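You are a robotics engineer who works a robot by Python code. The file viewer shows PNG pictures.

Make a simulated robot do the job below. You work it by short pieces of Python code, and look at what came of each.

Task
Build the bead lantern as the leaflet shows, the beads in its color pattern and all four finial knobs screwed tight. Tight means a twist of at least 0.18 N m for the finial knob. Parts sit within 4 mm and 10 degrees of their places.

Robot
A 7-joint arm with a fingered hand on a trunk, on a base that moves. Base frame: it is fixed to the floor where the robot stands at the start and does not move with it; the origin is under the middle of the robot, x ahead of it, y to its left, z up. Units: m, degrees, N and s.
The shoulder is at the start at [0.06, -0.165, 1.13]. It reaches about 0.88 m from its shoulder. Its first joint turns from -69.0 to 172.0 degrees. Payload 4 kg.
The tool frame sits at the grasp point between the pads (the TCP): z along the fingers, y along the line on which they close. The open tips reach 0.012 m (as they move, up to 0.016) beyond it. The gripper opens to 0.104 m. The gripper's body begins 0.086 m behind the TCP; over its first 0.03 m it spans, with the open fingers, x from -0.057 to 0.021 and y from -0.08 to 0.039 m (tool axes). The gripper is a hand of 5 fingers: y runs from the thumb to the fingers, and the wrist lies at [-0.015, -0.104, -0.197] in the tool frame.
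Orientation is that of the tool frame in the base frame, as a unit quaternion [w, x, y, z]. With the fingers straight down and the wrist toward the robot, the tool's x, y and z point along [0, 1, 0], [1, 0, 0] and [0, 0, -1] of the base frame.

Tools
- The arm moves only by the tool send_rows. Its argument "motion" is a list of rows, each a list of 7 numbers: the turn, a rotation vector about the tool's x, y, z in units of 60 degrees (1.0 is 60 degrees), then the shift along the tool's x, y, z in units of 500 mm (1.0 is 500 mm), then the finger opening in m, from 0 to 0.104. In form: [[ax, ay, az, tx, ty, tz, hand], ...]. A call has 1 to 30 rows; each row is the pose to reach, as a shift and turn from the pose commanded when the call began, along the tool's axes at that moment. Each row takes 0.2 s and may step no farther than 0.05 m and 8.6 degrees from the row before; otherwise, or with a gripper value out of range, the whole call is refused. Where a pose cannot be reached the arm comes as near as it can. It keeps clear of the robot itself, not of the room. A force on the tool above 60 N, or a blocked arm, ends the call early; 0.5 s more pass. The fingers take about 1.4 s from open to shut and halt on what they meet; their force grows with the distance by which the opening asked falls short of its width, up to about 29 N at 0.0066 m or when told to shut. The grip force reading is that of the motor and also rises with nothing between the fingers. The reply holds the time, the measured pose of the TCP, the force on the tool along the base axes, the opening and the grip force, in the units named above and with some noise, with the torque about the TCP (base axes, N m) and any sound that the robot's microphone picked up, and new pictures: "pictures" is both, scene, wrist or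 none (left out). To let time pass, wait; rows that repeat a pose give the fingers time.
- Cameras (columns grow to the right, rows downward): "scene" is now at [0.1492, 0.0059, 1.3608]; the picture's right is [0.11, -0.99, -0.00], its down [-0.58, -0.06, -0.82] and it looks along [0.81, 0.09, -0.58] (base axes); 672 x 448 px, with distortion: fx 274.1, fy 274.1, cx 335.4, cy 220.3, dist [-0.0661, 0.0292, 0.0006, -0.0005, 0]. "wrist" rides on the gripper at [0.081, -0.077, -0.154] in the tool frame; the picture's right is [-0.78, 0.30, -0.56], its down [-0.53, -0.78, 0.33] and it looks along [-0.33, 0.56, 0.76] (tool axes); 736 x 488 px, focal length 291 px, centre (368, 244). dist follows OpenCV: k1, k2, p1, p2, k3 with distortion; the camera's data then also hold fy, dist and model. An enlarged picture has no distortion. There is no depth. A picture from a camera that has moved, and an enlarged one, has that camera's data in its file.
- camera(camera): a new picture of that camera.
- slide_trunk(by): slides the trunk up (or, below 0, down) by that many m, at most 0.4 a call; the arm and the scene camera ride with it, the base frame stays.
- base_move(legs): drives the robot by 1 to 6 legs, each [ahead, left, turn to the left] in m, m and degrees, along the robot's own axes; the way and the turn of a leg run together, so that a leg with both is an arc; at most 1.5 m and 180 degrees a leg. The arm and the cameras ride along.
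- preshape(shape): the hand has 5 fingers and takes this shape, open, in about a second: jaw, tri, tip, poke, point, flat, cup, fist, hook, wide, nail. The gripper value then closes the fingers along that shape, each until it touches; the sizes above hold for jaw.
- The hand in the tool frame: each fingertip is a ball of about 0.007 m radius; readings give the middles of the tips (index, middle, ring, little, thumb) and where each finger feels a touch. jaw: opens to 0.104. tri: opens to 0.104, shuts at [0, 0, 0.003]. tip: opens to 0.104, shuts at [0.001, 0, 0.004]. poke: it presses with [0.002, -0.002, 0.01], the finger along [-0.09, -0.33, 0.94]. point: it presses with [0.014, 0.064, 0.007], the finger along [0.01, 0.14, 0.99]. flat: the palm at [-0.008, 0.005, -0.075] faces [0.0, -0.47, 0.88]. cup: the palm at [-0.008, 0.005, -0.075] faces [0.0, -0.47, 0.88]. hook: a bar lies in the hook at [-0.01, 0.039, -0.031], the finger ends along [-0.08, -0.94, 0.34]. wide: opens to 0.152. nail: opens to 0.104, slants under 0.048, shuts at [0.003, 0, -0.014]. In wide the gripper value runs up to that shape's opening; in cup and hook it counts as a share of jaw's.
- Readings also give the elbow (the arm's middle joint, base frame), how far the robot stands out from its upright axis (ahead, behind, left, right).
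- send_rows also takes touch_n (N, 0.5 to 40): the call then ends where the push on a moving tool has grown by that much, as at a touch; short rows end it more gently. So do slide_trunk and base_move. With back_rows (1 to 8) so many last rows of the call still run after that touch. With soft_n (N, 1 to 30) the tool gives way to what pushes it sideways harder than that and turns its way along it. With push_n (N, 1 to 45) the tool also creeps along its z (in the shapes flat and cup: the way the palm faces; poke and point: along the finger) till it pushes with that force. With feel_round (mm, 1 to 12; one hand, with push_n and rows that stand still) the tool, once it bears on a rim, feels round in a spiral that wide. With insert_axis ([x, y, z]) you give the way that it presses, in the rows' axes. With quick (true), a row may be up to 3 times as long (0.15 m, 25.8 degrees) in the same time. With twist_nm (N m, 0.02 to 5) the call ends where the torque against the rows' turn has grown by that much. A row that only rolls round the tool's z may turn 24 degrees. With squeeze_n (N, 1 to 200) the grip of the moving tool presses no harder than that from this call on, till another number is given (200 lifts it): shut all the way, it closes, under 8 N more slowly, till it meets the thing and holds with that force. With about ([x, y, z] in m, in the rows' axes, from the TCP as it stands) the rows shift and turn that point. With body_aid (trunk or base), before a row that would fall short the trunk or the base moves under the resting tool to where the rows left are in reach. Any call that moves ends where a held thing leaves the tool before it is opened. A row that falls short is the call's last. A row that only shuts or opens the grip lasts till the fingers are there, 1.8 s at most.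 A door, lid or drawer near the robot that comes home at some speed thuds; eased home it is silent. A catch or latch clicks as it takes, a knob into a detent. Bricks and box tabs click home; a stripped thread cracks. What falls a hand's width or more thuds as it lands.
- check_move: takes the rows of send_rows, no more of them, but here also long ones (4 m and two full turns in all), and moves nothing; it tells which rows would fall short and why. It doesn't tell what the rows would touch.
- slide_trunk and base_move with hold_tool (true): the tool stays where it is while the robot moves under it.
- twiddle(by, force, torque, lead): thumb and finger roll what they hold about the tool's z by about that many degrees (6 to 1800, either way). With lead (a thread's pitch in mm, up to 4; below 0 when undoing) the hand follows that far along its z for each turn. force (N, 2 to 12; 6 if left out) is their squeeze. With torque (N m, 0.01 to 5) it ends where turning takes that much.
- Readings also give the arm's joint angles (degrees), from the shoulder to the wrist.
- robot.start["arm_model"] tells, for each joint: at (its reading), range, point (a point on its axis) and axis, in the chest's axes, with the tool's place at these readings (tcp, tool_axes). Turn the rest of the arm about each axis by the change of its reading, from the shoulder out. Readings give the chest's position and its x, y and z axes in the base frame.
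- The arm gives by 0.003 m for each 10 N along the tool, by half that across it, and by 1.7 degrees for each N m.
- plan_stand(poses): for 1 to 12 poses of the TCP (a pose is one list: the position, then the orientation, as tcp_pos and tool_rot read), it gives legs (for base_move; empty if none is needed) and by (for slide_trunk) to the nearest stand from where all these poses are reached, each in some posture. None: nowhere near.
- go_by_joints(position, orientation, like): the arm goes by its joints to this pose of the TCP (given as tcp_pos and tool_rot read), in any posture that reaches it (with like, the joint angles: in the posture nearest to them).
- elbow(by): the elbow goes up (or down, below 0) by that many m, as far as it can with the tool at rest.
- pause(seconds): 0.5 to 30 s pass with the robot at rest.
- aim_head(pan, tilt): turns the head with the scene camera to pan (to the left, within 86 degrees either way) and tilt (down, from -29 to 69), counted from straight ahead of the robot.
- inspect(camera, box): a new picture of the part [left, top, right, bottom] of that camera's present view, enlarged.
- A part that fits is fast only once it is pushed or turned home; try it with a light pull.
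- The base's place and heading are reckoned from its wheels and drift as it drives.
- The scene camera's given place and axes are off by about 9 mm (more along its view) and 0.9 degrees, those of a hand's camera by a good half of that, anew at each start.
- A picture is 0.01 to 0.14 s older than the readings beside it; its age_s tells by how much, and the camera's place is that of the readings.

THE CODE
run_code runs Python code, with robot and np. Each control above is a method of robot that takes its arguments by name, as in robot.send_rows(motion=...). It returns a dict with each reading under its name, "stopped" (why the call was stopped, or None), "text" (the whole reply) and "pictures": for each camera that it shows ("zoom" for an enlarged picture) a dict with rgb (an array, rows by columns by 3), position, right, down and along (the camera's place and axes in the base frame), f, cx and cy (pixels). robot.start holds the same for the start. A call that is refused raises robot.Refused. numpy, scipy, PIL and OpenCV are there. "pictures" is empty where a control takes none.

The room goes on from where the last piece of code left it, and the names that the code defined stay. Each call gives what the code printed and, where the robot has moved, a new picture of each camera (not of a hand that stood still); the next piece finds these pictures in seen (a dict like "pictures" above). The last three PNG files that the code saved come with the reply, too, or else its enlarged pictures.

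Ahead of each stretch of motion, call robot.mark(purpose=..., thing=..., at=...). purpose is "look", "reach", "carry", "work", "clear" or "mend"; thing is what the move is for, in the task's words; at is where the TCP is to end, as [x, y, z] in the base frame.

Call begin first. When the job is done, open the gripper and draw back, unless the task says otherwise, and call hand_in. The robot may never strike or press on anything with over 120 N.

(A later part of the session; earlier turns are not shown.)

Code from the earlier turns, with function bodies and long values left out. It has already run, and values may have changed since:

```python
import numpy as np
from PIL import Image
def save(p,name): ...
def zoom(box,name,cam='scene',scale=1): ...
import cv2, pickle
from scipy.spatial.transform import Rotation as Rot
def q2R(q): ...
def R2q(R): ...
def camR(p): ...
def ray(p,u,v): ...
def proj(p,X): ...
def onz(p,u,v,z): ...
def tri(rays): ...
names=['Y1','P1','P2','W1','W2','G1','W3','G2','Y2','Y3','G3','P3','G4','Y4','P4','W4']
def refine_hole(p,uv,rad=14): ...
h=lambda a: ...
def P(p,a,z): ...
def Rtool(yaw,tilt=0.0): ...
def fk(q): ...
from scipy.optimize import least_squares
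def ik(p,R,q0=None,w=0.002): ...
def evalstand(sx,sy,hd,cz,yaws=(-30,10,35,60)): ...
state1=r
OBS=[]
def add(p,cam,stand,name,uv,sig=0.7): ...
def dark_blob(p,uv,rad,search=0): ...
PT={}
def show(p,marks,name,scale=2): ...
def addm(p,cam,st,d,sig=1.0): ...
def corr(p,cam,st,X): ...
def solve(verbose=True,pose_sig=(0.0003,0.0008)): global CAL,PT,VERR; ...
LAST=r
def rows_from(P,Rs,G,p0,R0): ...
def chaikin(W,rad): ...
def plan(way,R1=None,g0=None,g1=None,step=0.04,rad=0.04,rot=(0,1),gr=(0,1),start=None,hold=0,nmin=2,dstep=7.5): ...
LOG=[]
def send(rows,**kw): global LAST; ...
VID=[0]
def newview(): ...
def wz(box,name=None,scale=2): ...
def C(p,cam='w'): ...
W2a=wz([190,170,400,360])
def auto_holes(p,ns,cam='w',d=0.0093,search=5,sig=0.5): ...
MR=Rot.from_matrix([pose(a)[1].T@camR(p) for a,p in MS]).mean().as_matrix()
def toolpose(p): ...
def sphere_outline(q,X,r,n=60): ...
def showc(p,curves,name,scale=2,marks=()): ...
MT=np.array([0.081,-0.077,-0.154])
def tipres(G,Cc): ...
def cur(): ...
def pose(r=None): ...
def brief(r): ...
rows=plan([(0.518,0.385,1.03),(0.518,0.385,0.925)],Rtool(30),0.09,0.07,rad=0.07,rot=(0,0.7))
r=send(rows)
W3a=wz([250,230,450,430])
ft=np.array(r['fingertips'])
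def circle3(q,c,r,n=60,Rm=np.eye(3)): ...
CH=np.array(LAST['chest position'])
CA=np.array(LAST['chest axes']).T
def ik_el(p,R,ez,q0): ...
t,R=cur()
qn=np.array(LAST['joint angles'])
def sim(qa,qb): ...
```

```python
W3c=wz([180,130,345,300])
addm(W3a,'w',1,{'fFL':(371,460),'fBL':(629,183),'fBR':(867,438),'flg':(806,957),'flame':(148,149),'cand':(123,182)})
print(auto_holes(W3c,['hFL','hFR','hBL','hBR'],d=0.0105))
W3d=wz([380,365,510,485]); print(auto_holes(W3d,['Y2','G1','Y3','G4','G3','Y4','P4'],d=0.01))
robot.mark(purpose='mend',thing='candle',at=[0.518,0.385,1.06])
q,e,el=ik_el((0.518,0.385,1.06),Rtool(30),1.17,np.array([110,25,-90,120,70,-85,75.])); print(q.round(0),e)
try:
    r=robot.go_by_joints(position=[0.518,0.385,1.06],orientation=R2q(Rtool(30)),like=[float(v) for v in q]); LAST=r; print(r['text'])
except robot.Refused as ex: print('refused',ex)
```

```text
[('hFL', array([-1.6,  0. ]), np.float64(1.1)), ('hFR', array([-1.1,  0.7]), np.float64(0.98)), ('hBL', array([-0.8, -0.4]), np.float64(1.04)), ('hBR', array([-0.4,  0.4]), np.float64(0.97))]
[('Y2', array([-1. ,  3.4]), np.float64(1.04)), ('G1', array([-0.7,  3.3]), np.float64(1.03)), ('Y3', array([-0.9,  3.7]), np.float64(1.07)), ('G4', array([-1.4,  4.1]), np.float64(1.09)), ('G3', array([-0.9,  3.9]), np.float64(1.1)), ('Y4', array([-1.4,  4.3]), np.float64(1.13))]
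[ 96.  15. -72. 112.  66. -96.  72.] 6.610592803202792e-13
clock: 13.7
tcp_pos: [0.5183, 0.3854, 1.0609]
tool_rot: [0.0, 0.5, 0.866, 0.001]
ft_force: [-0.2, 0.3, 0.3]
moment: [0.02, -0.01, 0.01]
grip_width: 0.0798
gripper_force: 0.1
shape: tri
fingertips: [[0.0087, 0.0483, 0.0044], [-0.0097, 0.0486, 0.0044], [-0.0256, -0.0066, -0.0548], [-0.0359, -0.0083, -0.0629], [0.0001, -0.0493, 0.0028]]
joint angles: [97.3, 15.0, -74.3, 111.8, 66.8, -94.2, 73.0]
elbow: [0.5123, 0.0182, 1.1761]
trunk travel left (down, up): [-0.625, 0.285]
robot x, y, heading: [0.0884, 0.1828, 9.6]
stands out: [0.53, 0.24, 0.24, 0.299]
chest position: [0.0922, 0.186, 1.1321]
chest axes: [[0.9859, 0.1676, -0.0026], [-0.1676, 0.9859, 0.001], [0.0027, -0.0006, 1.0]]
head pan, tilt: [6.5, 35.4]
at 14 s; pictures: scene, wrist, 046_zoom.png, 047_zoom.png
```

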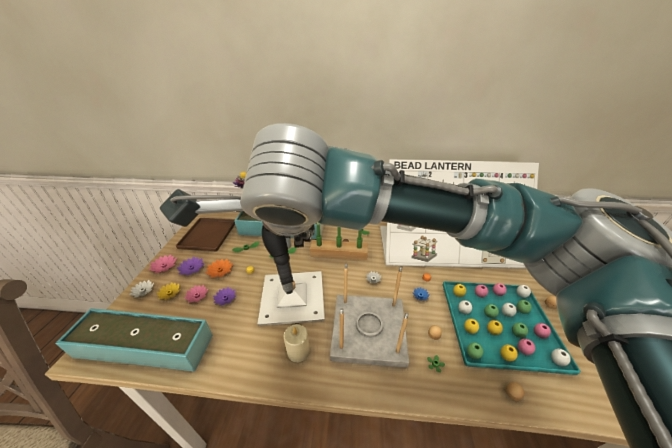

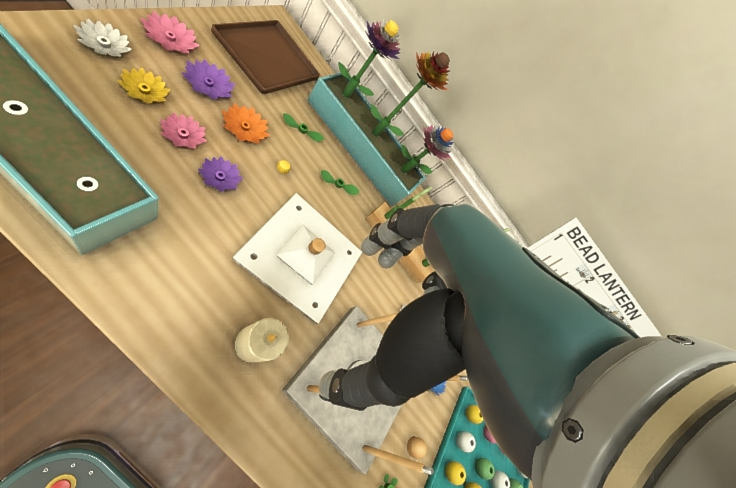

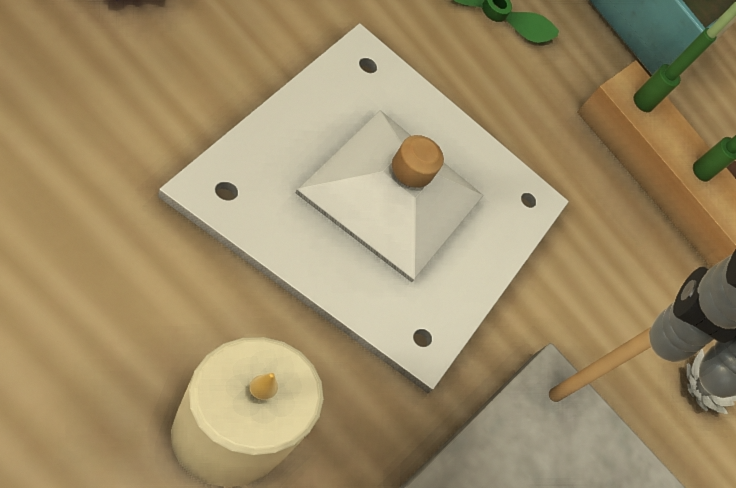

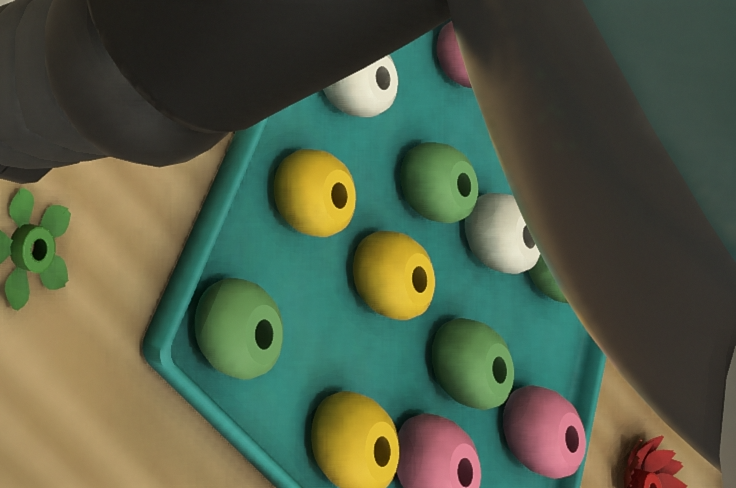

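```python
newview()
W4a=wz([220,185,400,375]); W4b=wz([350,380,530,488])
print(auto_holes(W4a,['hFL','hFR','hBL','hBR'],d=0.0105)); print(auto_holes(W4b,names+['flg'],d=0.01))
sd=solve()
for n in ['cand','flame','tFL','tFR','tBL','tBR','fFL','hFL','G4','W1']: print(n,PT[n].round(4),(sd[n]*1e3).round(1))
def go(rows,**kw):
    c=robot.check_move(motion=rows)['text']
    if not c.startswith('every row'): print('NOT SENT:',c); raise RuntimeError('reach')
    r=send(rows,**kw); print('   q',r['joint angles'],'elbow',r['elbow']); return r
robot.mark(purpose='reach',thing='candle',at=[0.518,0.385,0.845])
c=PT['flame']
r=go(plan([(c[0],c[1],0.905)],Rtool(30),0.08,0.072))
newview()
W5a=wz([270,220,450,420])
t,R=toolpose(W5a); ft=np.array(r['fingertips'])
showc(W5a,[sphere_outline(C(W5a),t+R@f,0.007) for f in ft[[0,1,4]]]+[circle3(C(W5a),PT['cand'],0.0235)],'a.png',marks=[(proj(C(W5a),PT[n]),n) for n in PT])
```

```text
[('hFL', array([0.1, 0.6]), np.float64(1.0)), ('hFR', array([0.4, 1. ]), np.float64(0.96)), ('hBL', array([0.5, 0.2]), np.float64(0.98)), ('hBR', array([0.8, 0.7]), np.float64(0.95))]
[('W2', array([1.5, 3. ]), np.float64(1.08)), ('G1', array([1.5, 3.3]), np.float64(1.12)), ('Y2', array([1.4, 3.5]), np.float64(1.12))]
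rms px 0.26
s mm [ 3.9 -1.2 -1.1] deg [0.34 0.06 0.52] sd [1.1 1.4 2. ] [0.08 0.09 0.07]
w mm [ 3.3 -6.3 -3.3] deg [ 0.35  0.19 -0.05] sd [0.8 0.8 2.4] [0.08 0.07 0.07]
odo [-2.  -0.1] -0.11
  view ('s', 0, 0) [ 0.13  0.07 -0.13] [-0.016  0.016  0.003]
  view ('s', 1, 0) [-0.12 -0.07  0.13] [ 0.018 -0.016 -0.   ]
  view ('w', 0, 0) [ 0.05 -0.27 -0.15] [ 0.055 -0.009  0.06 ]
  view ('w', 1, 0) [-0.08  0.21  0.2 ] [-0.065 -0.019  0.006]
  view ('w', 1, 1) [ 0.04  0.08 -0.45] [-0.014  0.033 -0.009]
  view ('w', 1, 2) [ 0.11 -0.04  0.29] [ 0.019  0.026 -0.052]
  view ('w', 1, 3) [-0.14  0.01  0.05] [ 0.004 -0.03  -0.001]
cand [0.5172 0.3846 0.8626] [1.8 0.9 2.5]
flame [0.5175 0.3844 0.8887] [1.8 0.9 2.5]
tFL [0.5402 0.2948 0.9477] [1.7 0.9 2.4]
tFR [0.5607 0.1804 0.9476] [1.7 1.  2.4]
tBL [0.6546 0.3154 0.9475] [1.9 1.  2.4]
tBR [0.6752 0.201  0.9476] [1.9 1.  2.4]
fFL [0.5402 0.2949 0.8211] [1.7 0.9 2.5]
hFL [0.5759 0.4883 0.8048] [1.9 1.  2.6]
G4 [0.6074 0.0216 0.8277] [1.7 1.1 2.5]
W1 [ 0.8102 -0.1213  0.8276] [2.1 1.5 2.5]
t 15.3 pos [0.5146 0.3845 0.9047] d(tcp) [ 2.1  1.2 -1. ] yaw 30.1 zax [-0.0023  0.0012] F [-0.2, -0.5, -0.3] M [0.01, -0.01, -0.02] w 0.0708 gf 0.2 stop None
   > joints allow a turn about the tool's z of: [120.0, -230.0]
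   q [83.0, 16.7, -88.3, 116.1, 47.5, -85.4, 79.4] elbow [0.5136, 0.0125, 1.088]
at 15 s; pictures: scene, wrist, a.png
```

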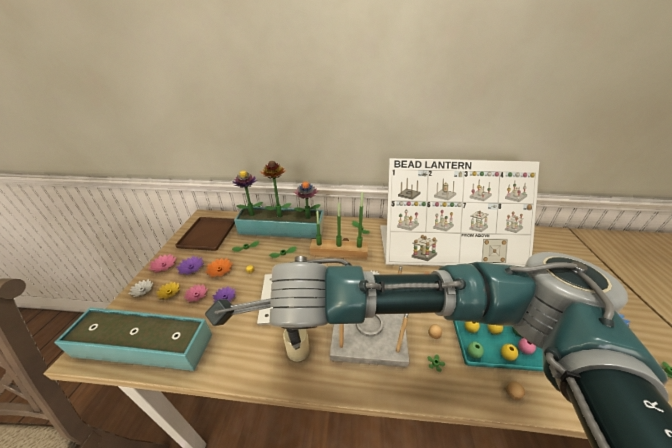

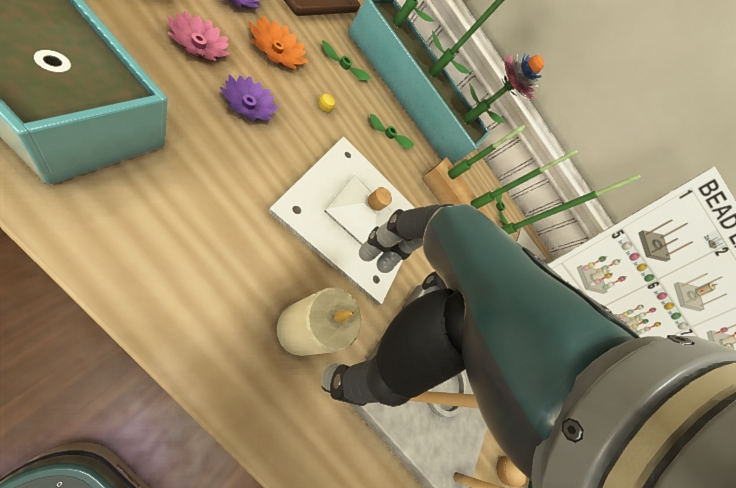

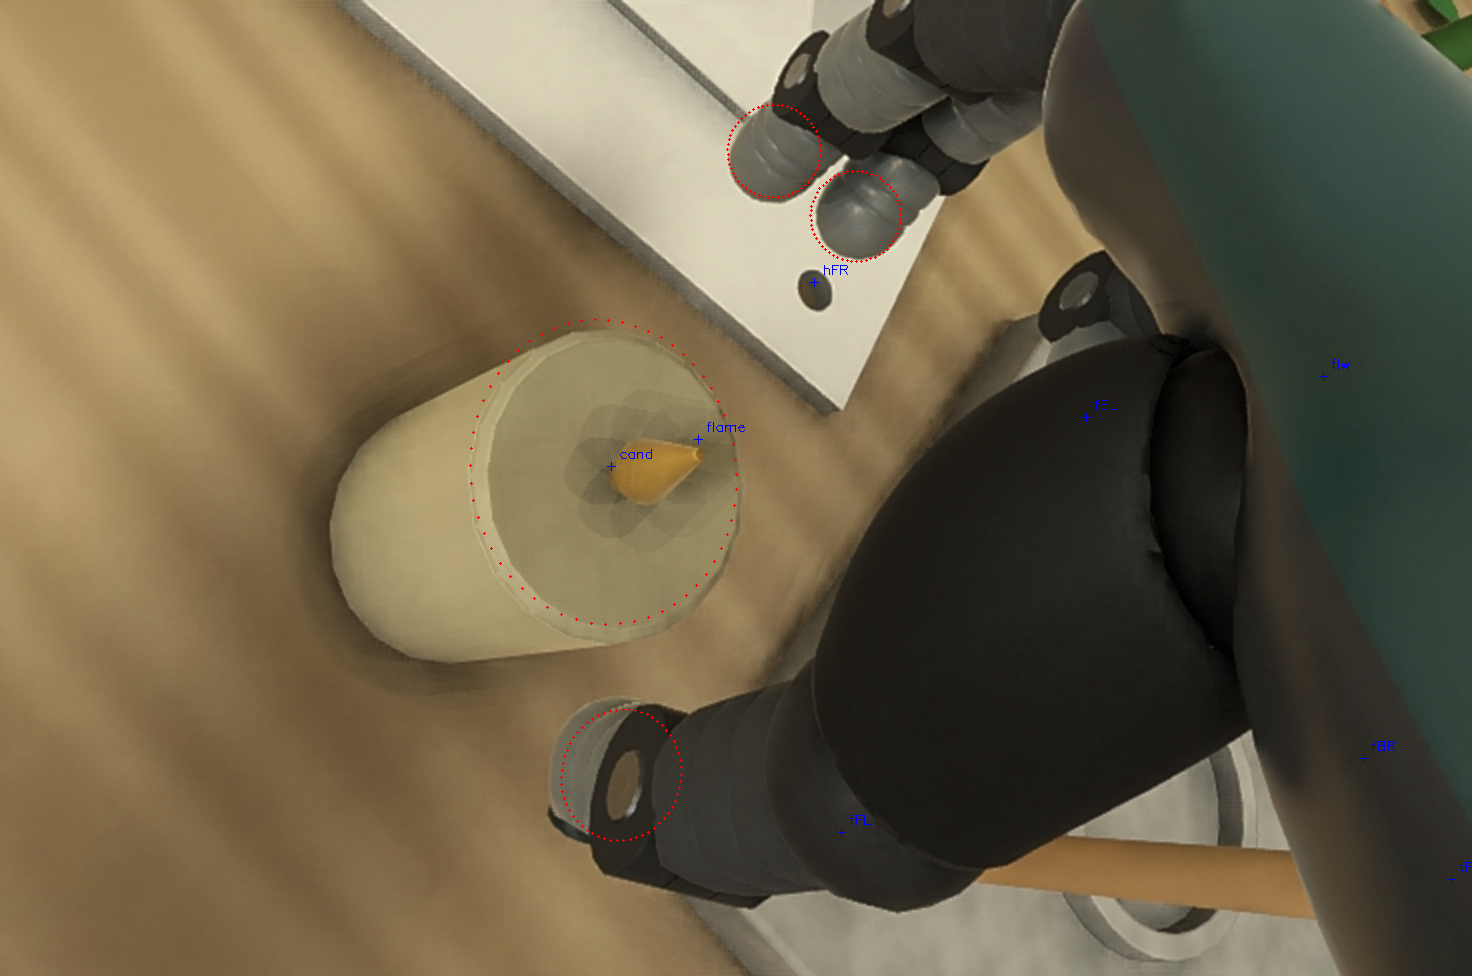

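```python
W5b=wz([260,130,420,310]); print(auto_holes(W5b,['hFL','hFR','hBL'],d=0.0105,search=8))
addm(W5a,'w',1,{'flame':(696,455),'cand':(613,480)},1.5)
READ={(0,0):(robot.start['tcp_pos'],robot.start['tool_rot']),(1,0):(state1['tcp_pos'],state1['tool_rot']),(1,1):(LOG[0][1]['tcp_pos'],LOG[0][1]['tool_rot']),(1,2):(LOG[1][1]['tcp_pos'],LOG[1][1]['tool_rot']),(1,3):([0.5183,0.3854,1.0609],[0.0,0.5,0.866,0.001]),(1,4):(LOG[2][1]['tcp_pos'],LOG[2][1]['tool_rot'])}
sd=solve(pose_sig=(0.0015,0.003))
seenp={}
for o in OBS:
    if o[1]=='w': seenp[(o[2],o[0].get('vid',0))]=o[0]
for k,p in seenp.items():
    t,R=toolpose(p); Rr=q2R(READ[k][1])
    print(k,'tcp-cam (cam frame)',(camR(p).T@(np.array(READ[k][0])-t)*1e3).round(1),'rot',np.degrees(Rot.from_matrix(camR(p).T@Rr@MR).as_rotvec()).round(2),'| fit',(VERR[('w',)+k][:3]*1e3).round(1),np.degrees(VERR[('w',)+k][3:]).round(2))
```

```text
[('hFL', array([-0.6,  4. ]), np.float64(0.99)), ('hFR', array([0.3, 4.2]), np.float64(0.96)), ('hBL', array([-0.3,  2.4]), np.float64(0.98))]
rms px 0.25
s mm [ 4.  -1.  -0.8] deg [0.32 0.04 0.43] sd [1.9 1.9 2.4] [0.14 0.19 0.16]
w mm [ 3.3 -6.3 -3.2] deg [ 0.35  0.19 -0.12] sd [0.8 0.9 2.4] [0.13 0.11 0.15]
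odo [-1.4  0.1] -0.1
  view ('s', 0, 0) [ 0.48  0.08 -0.39] [0.014 0.001 0.036]
  view ('s', 1, 0) [-0.24 -0.14  0.34] [0.014 0.002 0.001]
  view ('w', 0, 0) [ 0.16 -0.77 -0.76] [ 0.049 -0.023  0.074]
  view ('w', 1, 0) [-0.06  0.14  0.28] [-0.015 -0.05   0.021]
  view ('w', 1, 1) [-0.17  0.63 -0.78] [ 0.034  0.059 -0.021]
  view ('w', 1, 2) [-0.14  0.32  0.27] [ 0.009  0.047 -0.085]
  view ('w', 1, 3) [-0.26  0.57  0.17] [-0.023 -0.033 -0.037]
  view ('w', 1, 4) [ 0.23 -0.96  0.73] [-0.02   0.005  0.026]
(0, 0) tcp-cam (cam frame) [-0.1 -3.3  0.8] rot [ 0.1  -0.02  0.  ] | fit [ 0.2 -0.8 -0.8] [ 0.05 -0.02  0.07]
(1, 0) tcp-cam (cam frame) [-0.8 -0.6  1.2] rot [-0.03 -0.11  0.02] | fit [-0.1  0.1  0.3] [-0.01 -0.05  0.02]
(1, 1) tcp-cam (cam frame) [-0.6  0.6 -0.1] rot [-0.07  0.14 -0.02] | fit [-0.2  0.6 -0.8] [ 0.03  0.06 -0.02]
(1, 2) tcp-cam (cam frame) [0.7 0.1 1.3] rot [-0.01 -0.06 -0.23] | fit [-0.1  0.3  0.3] [ 0.01  0.05 -0.09]
(1, 3) tcp-cam (cam frame) [-0.9 -0.1  0.2] rot [-0.08 -0.09  0.05] | fit [-0.3  0.6  0.2] [-0.02 -0.03 -0.04]
(1, 4) tcp-cam (cam frame) [ 0.2 -1.5  2.1] rot [-0.07  0.02 -0.09] | fit [ 0.2 -1.   0.7] [-0.02  0.    0.03]
at 15 s; pictures: 058_zoom.png
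```

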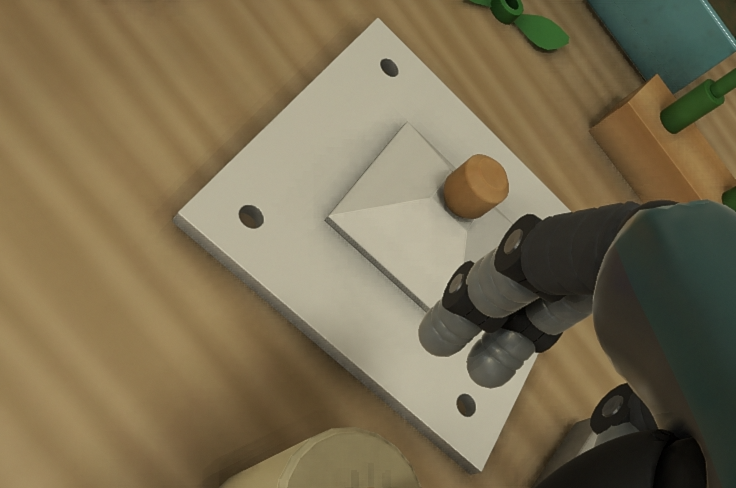

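```python
def fixpos(p,tcp):
    if 'pos_raw' not in p: p['pos_raw']=np.array(p['position']).copy()
    U,_,Vt=np.linalg.svd(camR(p)); R=U@Vt@MR.T
    p['position']=np.array(tcp,float)+R@MT; return p
for o in OBS:
    if o[1]=='w': fixpos(o[0],READ[(o[2],o[0].get('vid',0))][0])
sd=solve(pose_sig=(0.0015,0.003))
sd=solve(pose_sig=(0.0003,0.001))
for n in ['cand','flame','tFL','tFR','tBL','tBR','fFL','hFL','G4','W1']: print(n,PT[n].round(4),(sd[n]*1e3).round(1))
```

```text
rms px 0.25
s mm [ 3.7 -1.1  0.7] deg [0.33 0.01 0.4 ] sd [1.9 1.9 2.4] [0.14 0.19 0.16]
w mm [ 3.3 -6.2 -3.2] deg [ 0.37  0.19 -0.14] sd [0.8 0.9 2.4] [0.13 0.11 0.15]
odo [-2.4 -0.3] -0.13
  view ('s', 0, 0) [ 0.25 -0.19  0.1 ] [ 0.02  -0.016  0.025]
  view ('s', 1, 0) [-0.03  0.12 -0.06] [0.009 0.017 0.009]
  view ('w', 0, 0) [-0.05  0.04 -0.59] [ 0.031 -0.033  0.031]
  view ('w', 1, 0) [ 0.34  0.05 -0.  ] [-0.01  -0.041  0.03 ]
  view ('w', 1, 1) [ 0.15 -0.39  0.21] [ 0.046  0.065 -0.012]
  view ('w', 1, 2) [-0.82 -0.2  -0.12] [ 0.008  0.029 -0.078]
  view ('w', 1, 3) [0.22 0.44 0.81] [-0.002 -0.005 -0.03 ]
  view ('w', 1, 4) [-0.01  0.05 -0.34] [-0.037 -0.005  0.029]
rms px 0.27
s mm [ 4.2 -1.   0.8] deg [ 0.35 -0.02  0.42] sd [1.1 1.4 1.9] [0.08 0.09 0.07]
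w mm [ 3.4 -6.  -3. ] deg [ 0.41  0.17 -0.15] sd [0.8 0.8 2.3] [0.08 0.06 0.07]
odo [-2.2 -0. ] -0.14
  view ('s', 0, 0) [ 0.05 -0.02  0.08] [ 0.009 -0.005 -0.   ]
  view ('s', 1, 0) [-0.04  0.02 -0.08] [-0.005  0.005  0.004]
  view ('w', 0, 0) [-0.03  0.03 -0.12] [ 0.011 -0.029  0.013]
  view ('w', 1, 0) [0.06 0.04 0.06] [-0.029 -0.002  0.025]
  view ('w', 1, 1) [ 0.16 -0.2   0.13] [0.048 0.077 0.003]
  view ('w', 1, 2) [-0.22 -0.12 -0.29] [ 0.    -0.025 -0.05 ]
  view ('w', 1, 3) [0.11 0.19 0.3 ] [-0.011  0.01  -0.008]
  view ('w', 1, 4) [-0.1   0.06 -0.07] [-0.012 -0.02   0.01 ]
cand [0.5174 0.3842 0.8626] [1.7 0.9 2.3]
flame [0.5176 0.3841 0.8884] [1.7 0.9 2.3]
tFL [0.5405 0.2947 0.9473] [1.7 0.9 2.2]
tFR [0.5612 0.1805 0.9472] [1.6 0.9 2.2]
tBL [0.6546 0.3155 0.9472] [1.8 1.  2.2]
tBR [0.6755 0.2013 0.9472] [1.8 1.  2.2]
fFL [0.5405 0.2948 0.8211] [1.7 0.9 2.4]
hFL [0.5759 0.4879 0.8046] [1.8 0.9 2.4]
G4 [0.6081 0.0223 0.8279] [1.7 1.1 2.4]
W1 [ 0.8109 -0.12    0.8278] [2.  1.4 2.4]
at 15 s; pictures: none, as the robot has not moved
```

```python
def cur():
    p=robot.camera(camera='wrist')['pictures']['wrist']; t,R=toolpose(p)
    return 0.75*np.array(LAST['tcp_pos'])+0.25*t,R
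def wz(box,name=None,scale=2):
    p=robot.inspect(camera='wrist',box=[int(round(b)) for b in box])['pictures']['zoom']; p['vid']=VID[0]
    t,R=toolpose(p); fixpos(p,0.75*np.array(LAST['tcp_pos'])+0.25*t)
    if name: Image.fromarray(p['rgb']).resize((int(736*scale),int(488*scale)),Image.LANCZOS).save(name)
    return p
c=(PT['flame']+PT['cand'])/2
rows=plan([(c[0],c[1],0.845)],Rtool(30),0.072,0.072,step=0.025)
rows.append(rows[-1][:6]+[0.0])
r=go(rows,squeeze_n=12); print(r['text'])
newview()
W6a=wz([290,220,450,400])
t,R=toolpose(W6a); ft=np.array(r['fingertips'])
showc(W6a,[sphere_outline(C(W6a),t+R@f,0.007) for f in ft[[0,1,4]]]+[circle3(C(W6a),PT['cand'],0.0235)],'a.png',marks=[(proj(C(W6a),PT[n]),n) for n in PT])
```

```text
t 18.2 pos [0.516  0.3833 0.8435] d(tcp) [ 0.2  0.3 -0.3] yaw 30.1 zax [-0.0016 -0.0005] F [-0.2, -0.5, 0.2] M [-0.04, -0.03, 0.03] w 0.0401 gf 12.0 stop None
   > touch: [[0.007, 0.0212, 0.0045], [-0.0087, 0.021, 0.0039], -, -, [0.0011, -0.0253, 0.0028]]
   > joints allow a turn about the tool's z of: [100.0, -230.0]
   q [78.0, 17.2, -93.7, 114.6, 40.0, -81.2, 81.1] elbow [0.5108, 0.0107, 1.0579]
clock: 18.2
tcp_pos: [0.5162, 0.3836, 0.8432]
tool_rot: [-0.001, 0.499, 0.867, -0.001]
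ft_force: [-0.2, -0.5, 0.2]
moment: [-0.04, -0.03, 0.03]
grip_width: 0.0401
gripper_force: 12.0
shape: tri
fingertips: [[0.0092, 0.0274, 0.0046], [-0.0091, 0.0266, 0.005], [-0.0255, -0.0065, -0.0572], [-0.0357, -0.0082, -0.0626], [0.0001, -0.0299, 0.0027]]
touch: [[0.007, 0.0212, 0.0045], [-0.0087, 0.021, 0.0039], -, -, [0.0011, -0.0253, 0.0028]]
joint angles: [78.0, 17.2, -93.7, 114.6, 40.0, -81.2, 81.1]
elbow: [0.5108, 0.0107, 1.0579]
joints allow a turn about the tool's z of: [100.0, -230.0]
trunk travel left (down, up): [-0.625, 0.285]
robot x, y, heading: [0.0885, 0.1828, 9.6]
stands out: [0.517, 0.24, 0.24, 0.304]
chest position: [0.0937, 0.1854, 1.1279]
chest axes: [[0.9859, 0.1676, -0.0026], [-0.1676, 0.9859, 0.0012], [0.0027, -0.0007, 1.0]]
head pan, tilt: [6.5, 35.4]
at 18 s; pictures: scene, wrist, a.png
```

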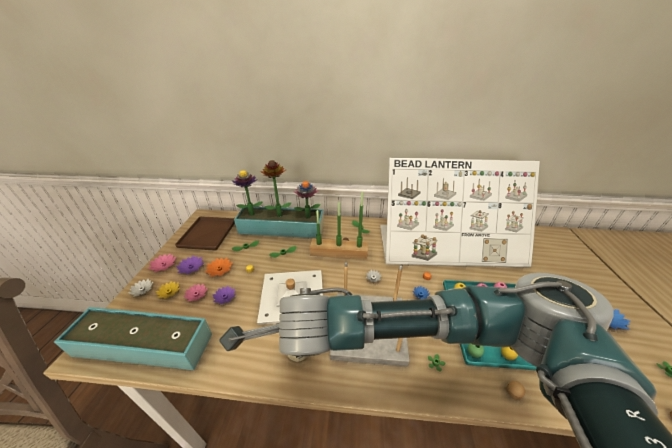

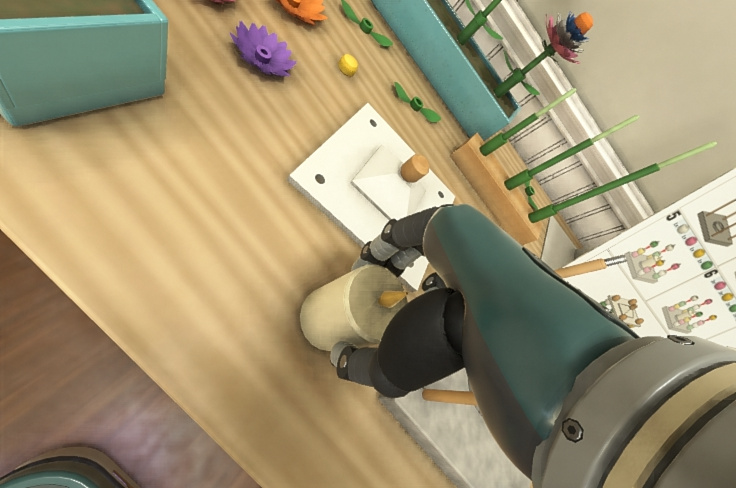

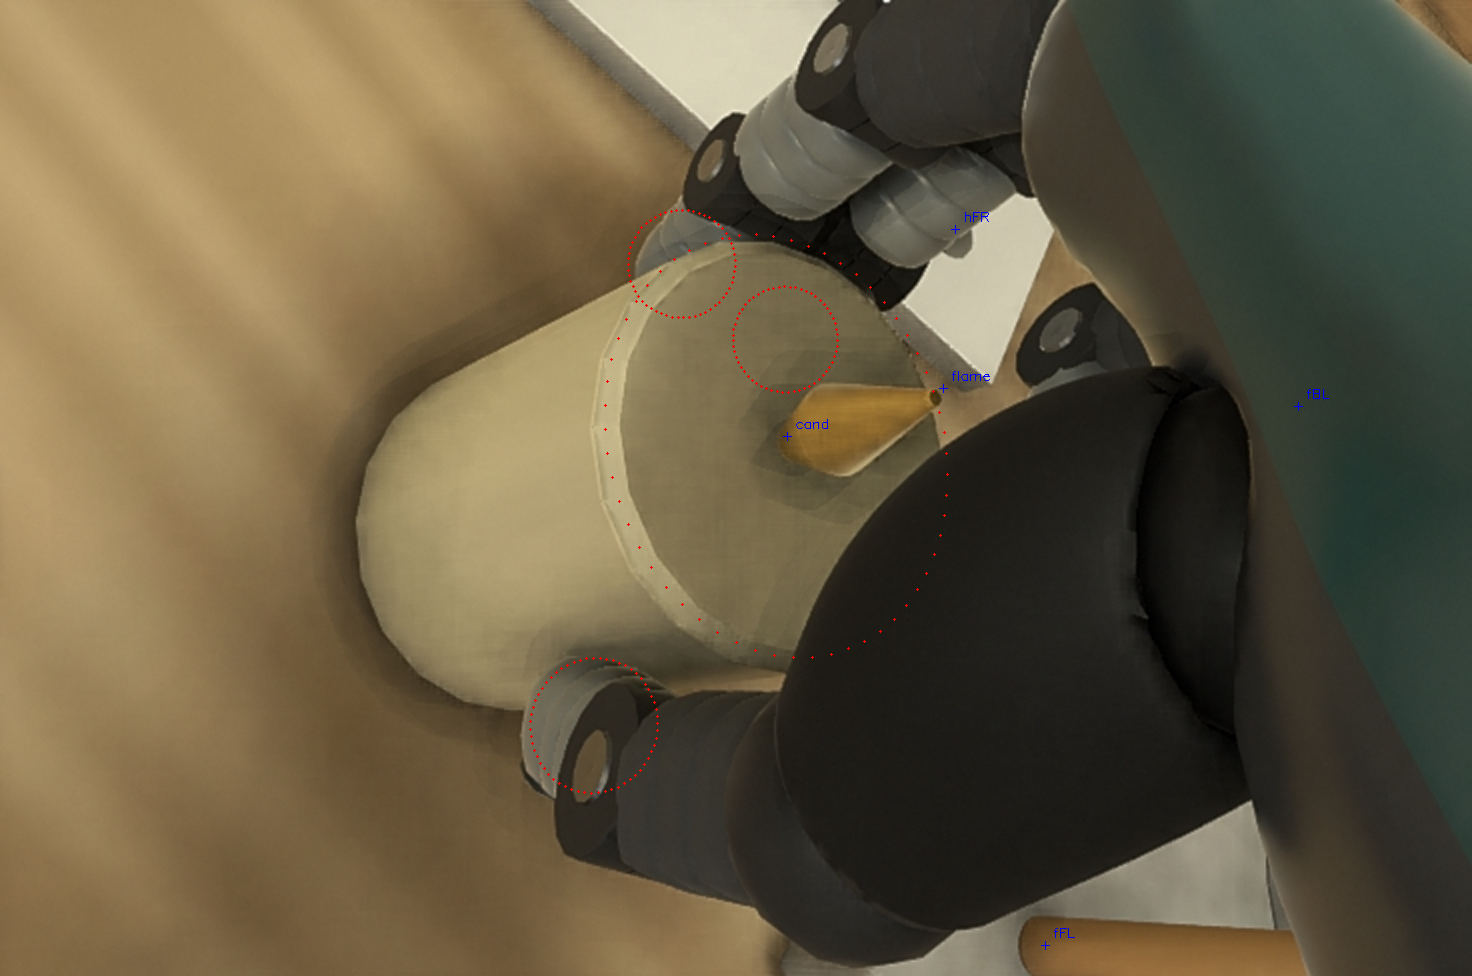

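```python
from scipy.ndimage import map_coordinates
def edge_pts(p,curve,normals,half=4,sign=0,chan=None):
    """strongest edge along each normal; continuous pixel coordinates"""
    im=cv2.GaussianBlur(p['rgb'].astype(np.float32),(0,0),0.8); out=[]
    s=np.arange(-half,half+0.01,0.25)
    for c,n in zip(curve,normals):
        xy=c[None]+s[:,None]*n[None]-0.5
        if xy.min()<1 or xy[:,0].max()>im.shape[1]-2 or xy[:,1].max()>im.shape[0]-2: out.append((np.nan,0)); continue
        pr=np.array([map_coordinates(im[...,k],[xy[:,1],xy[:,0]],order=1) for k in range(3)])
        g=np.gradient(pr,0.25,axis=1)
        m=np.linalg.norm(g,axis=0) if sign==0 else sign*g.sum(0)/1.732
        m=np.convolve(m,np.ones(3)/3,'same'); i=m.argmax()
        out.append((s[i],m[i]) if 0<i<len(s)-1 else (np.nan,0))
    return np.array(out)
def normals_of(c):
    d=np.gradient(c,axis=0); n=np.c_[d[:,1],-d[:,0]]; n/=np.linalg.norm(n,axis=1)[:,None]
    if np.mean(np.sum(n*(c-c.mean(0)),1))<0: n=-n
    return n
ctr=np.mean([PT['t'+k] for k in ('FL','FR','BL','BR')],0); print(ctr)
for zz in (0.827,):
    showc(W2a,[circle3(C(W2a),(ctr[0],ctr[1],zz),rr) for rr in (0.0245,0.029)],'a.png')
    showc(W3a,[circle3(C(W3a),(ctr[0],ctr[1],zz),rr) for rr in (0.0245,0.029)],'b.png')
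q=C(W6a); t,R=cur()
print('flame in tool',R.T@(onz(q,935/2,398/2,PT['flame'][2])-t))
```

```text
[0.60795345 0.24802611 0.9472394 ]
flame in tool [ 0.0005252   0.0002401  -0.04489015]
at 18 s; pictures: a.png, b.png
```

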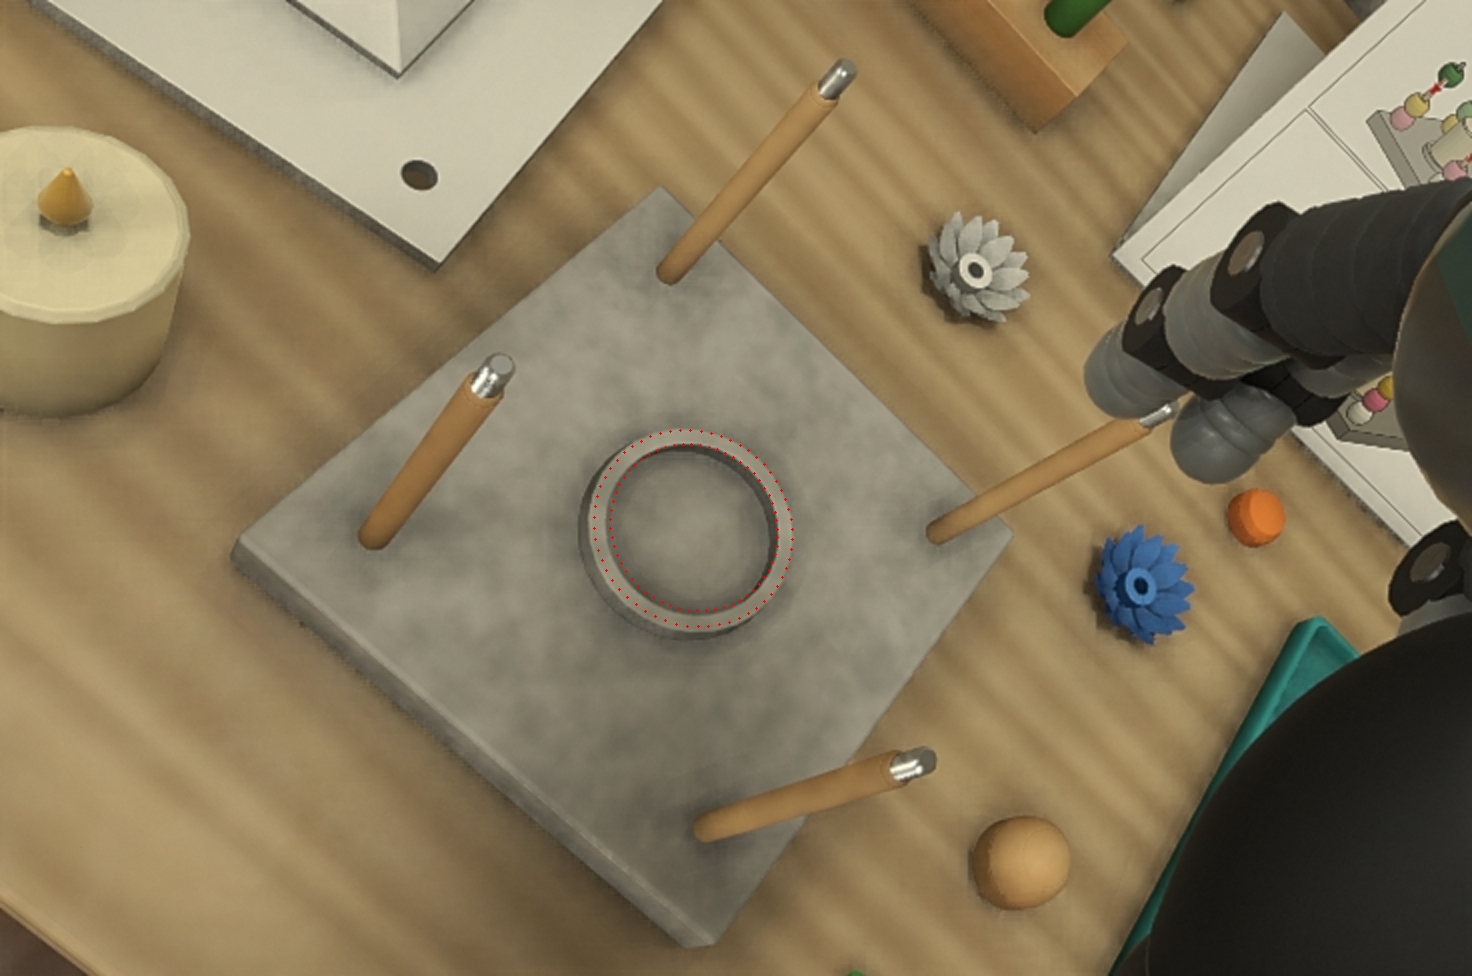

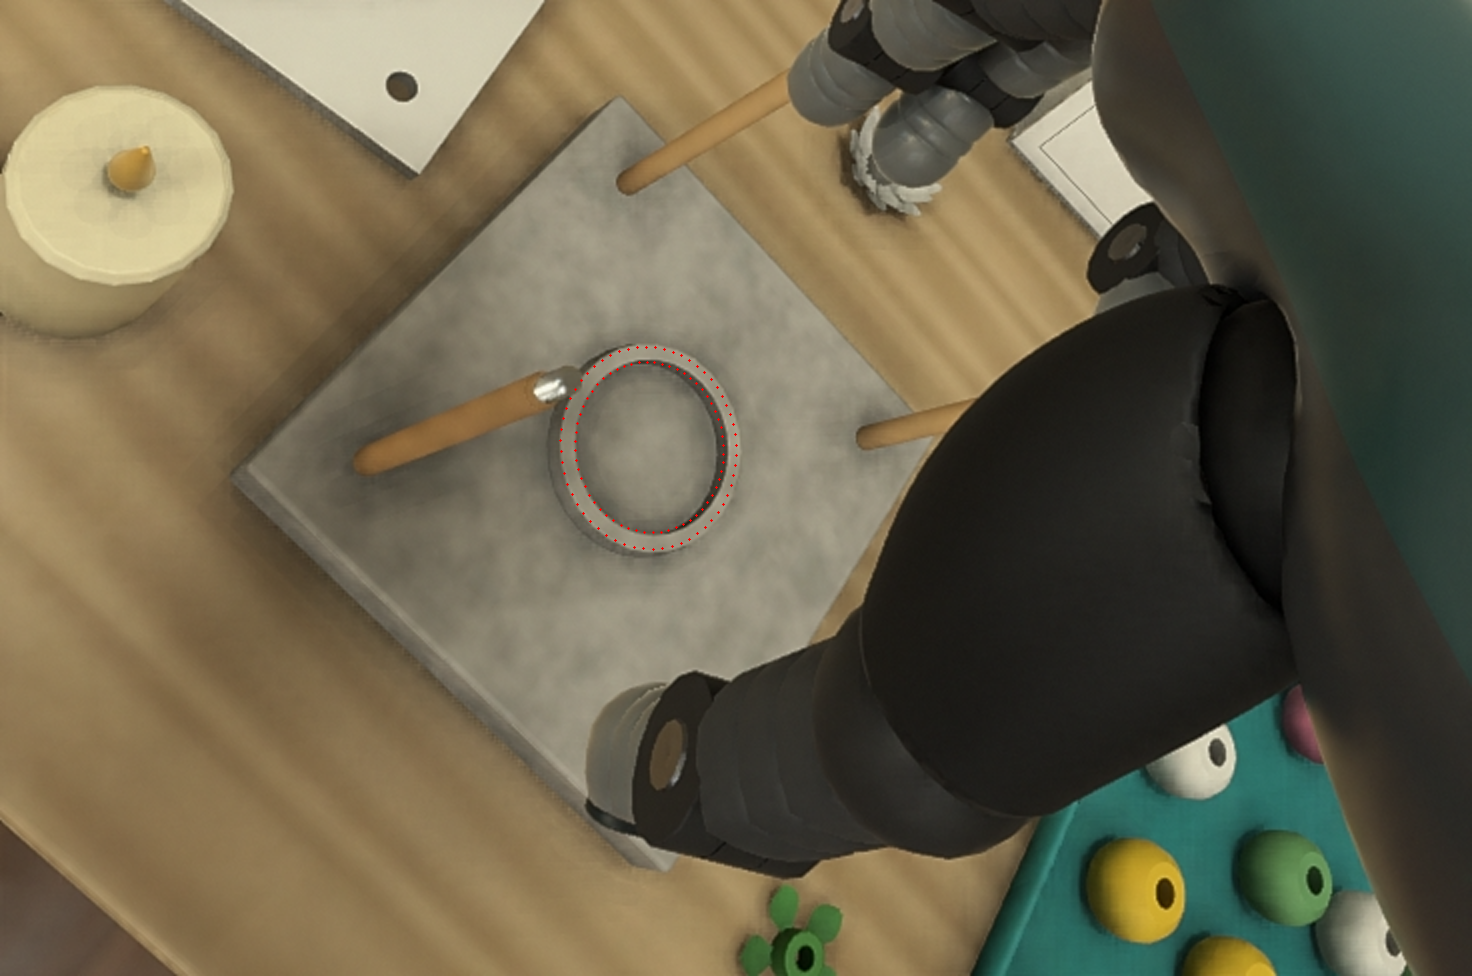

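```python
robot.mark(purpose='carry',thing='candle',at=[0.608,0.248,0.867])
t,R=cur()
tg=np.array([ctr[0],ctr[1],0.879])+Rtool(30)@np.array([0,0.0005,0])
r=go(plan([(t[0],t[1],1.015),(tg[0],tg[1],1.015),tg],Rtool(30),0,0,rad=0.035,step=0.035,hold=1))
print(r['fingertips'])
newview()
W7a=wz([270,230,440,400])
t,R=cur(); ft=np.array(r['fingertips']); q=C(W7a)
showc(W7a,[circle3(q,(ctr[0],ctr[1],0.827),0.0252),circle3(q,(ctr[0],ctr[1],0.827),0.0298),circle3(q,t+R@[0,-0.0005,0.0455],0.024),circle3(q,t+R@[0,-0.0005,-0.018],0.024)],'a.png',marks=[(proj(q,PT[n]),n) for n in PT])
```

```text
t 21.7 pos [0.6092 0.2459 0.8805] d(tcp) [ 0.4  0.2 -0.5] yaw 29.7 zax [ 0.0004 -0.0064] F [0.5, 0.0, -0.9] M [0.02, 0.02, 0.01] w 0.0393 gf 11.4 stop None
   > touch: [[0.0067, 0.0212, 0.0032], [-0.0075, 0.0196, 0.0046], -, -, [0.0006, -0.025, 0.0029]]
   > joints allow a turn about the tool's z of: [120.0, -210.0]
   q [75.7, 41.6, -82.9, 116.6, 48.3, -71.9, 58.4] elbow [0.4711, -0.1298, 1.0688]
[[0.0091, 0.0263, 0.004], [-0.0082, 0.0253, 0.0039], [-0.025, -0.0042, -0.0657], [-0.0372, -0.0065, -0.0701], [0.0001, -0.0299, 0.0027]]
at 22 s; pictures: scene, wrist, a.png
```

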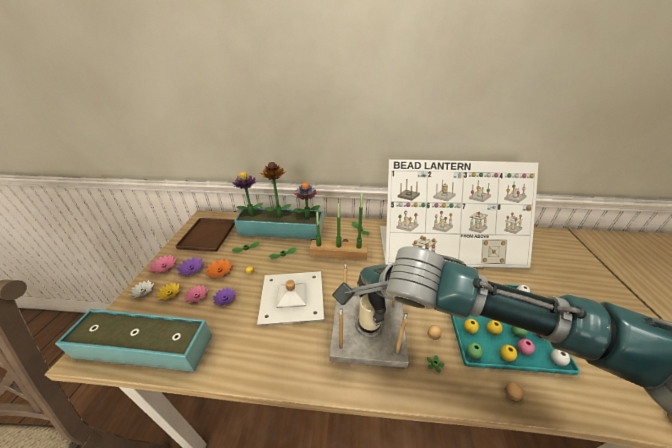

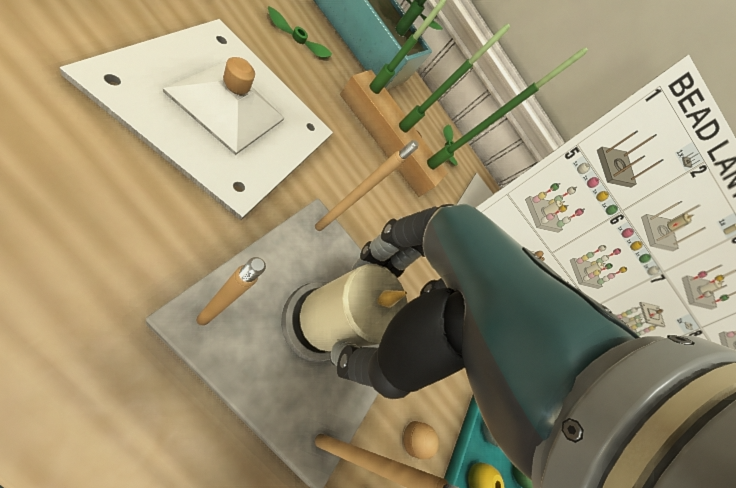

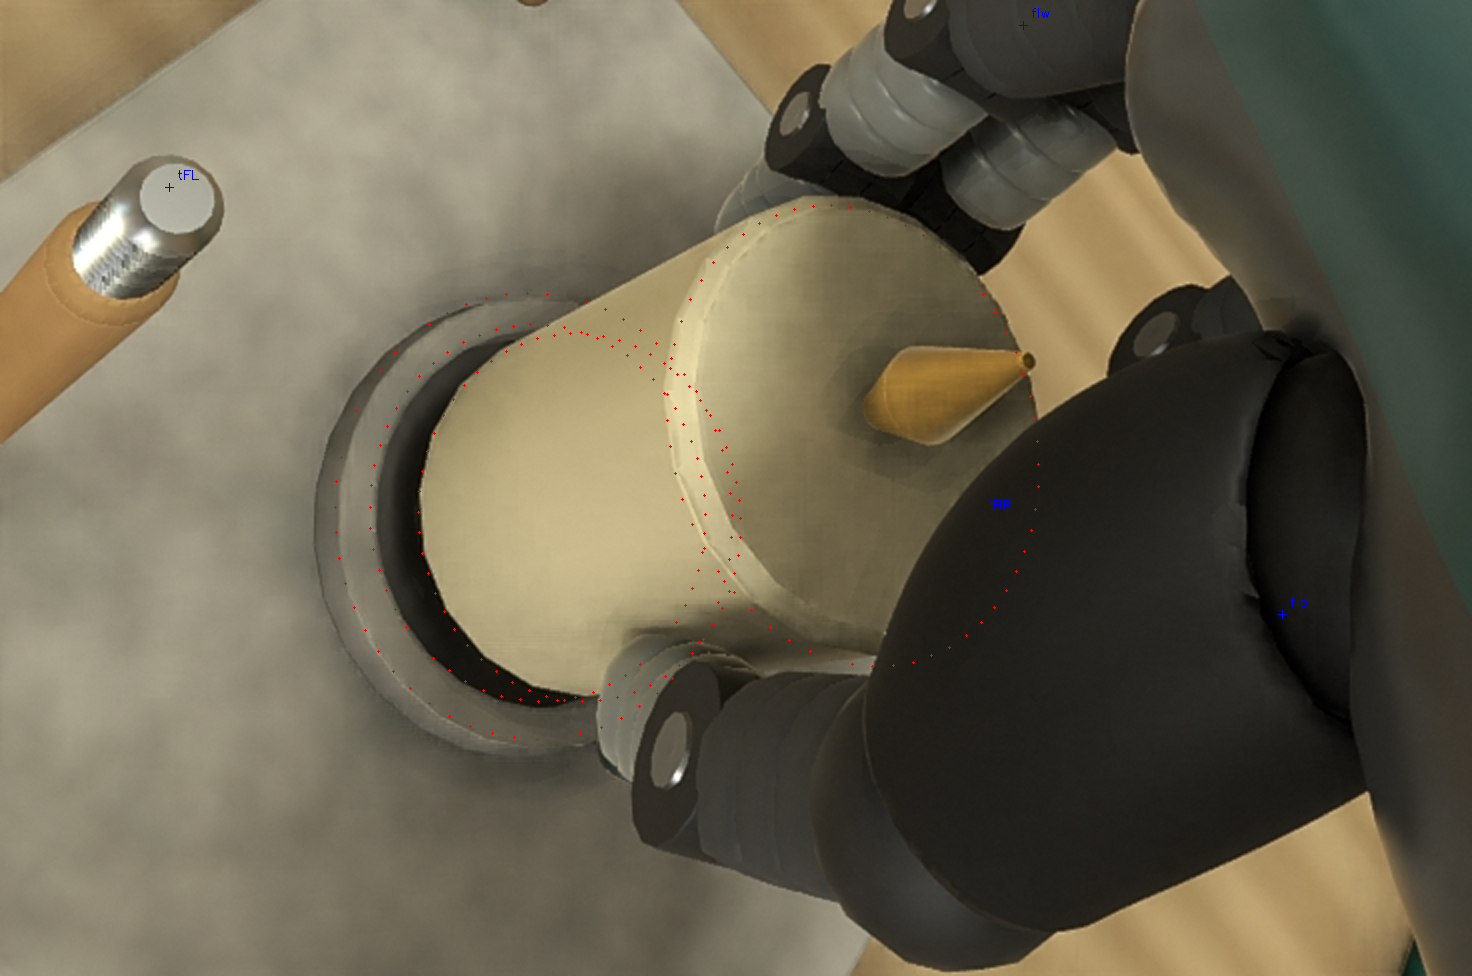

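```python
def apply_row(P,row):
    p,R=P; return p+R@np.array(row[3:6])*0.5, R@Rot.from_rotvec(np.radians(np.array(row[:3])*60)).as_matrix()
CMD=(np.array([0.518,0.385,1.06]),Rtool(30))
for row,rd,cp in LOG[2:]:
    CMD=apply_row(CMD,row); t,R=toolpose(cp)
    print('cmd',CMD[0].round(4),'tcp-cmd',((rd['tcp_pos']-CMD[0])*1e3).round(1),'cam-cmd',((t-CMD[0])*1e3).round(1),'rot',np.degrees(Rot.from_matrix(R@CMD[1].T).as_rotvec()).round(2))
W7b=wz([300,130,440,240]); W7c=wz([180,240,340,460]); W7d=wz([90,20,330,200])
print(auto_holes(W7d,['hFL','hFR','hBL','hBR'],d=0.0105,search=8))
show(W7b,[(proj(C(W7b),PT[n]),n) for n in PT],'a.png')
show(W7c,[(proj(C(W7c),PT[n]),n) for n in PT],'b.png')
```

```text
cmd [0.5163 0.3843 0.9035] tcp-cmd [0.4 1.4 0.2] cam-cmd [-1.7  0.2  1.2] rot [ 0.15 -0.05  0.19]
cmd [0.5176 0.3829 0.8446] tcp-cmd [-1.4  0.7 -1.4] cam-cmd [-2.3 -0.4 -0. ] rot [0.12 0.04 0.3 ]
cmd [0.6093 0.2475 0.8804] tcp-cmd [ 0.3 -1.4 -0.4] cam-cmd [-1.2 -2.1  1.5] rot [-0.25  0.02  0.01]
[('hFL', array([-1.6,  2.5]), np.float64(1.32)), ('hFR', array([0.1, 2.7]), np.float64(1.06)), ('hBL', array([-0.6,  1.2]), np.float64(1.18)), ('hBR', array([0.4, 1.4]), np.float64(1.03))]
at 22 s; pictures: a.png, b.png
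```

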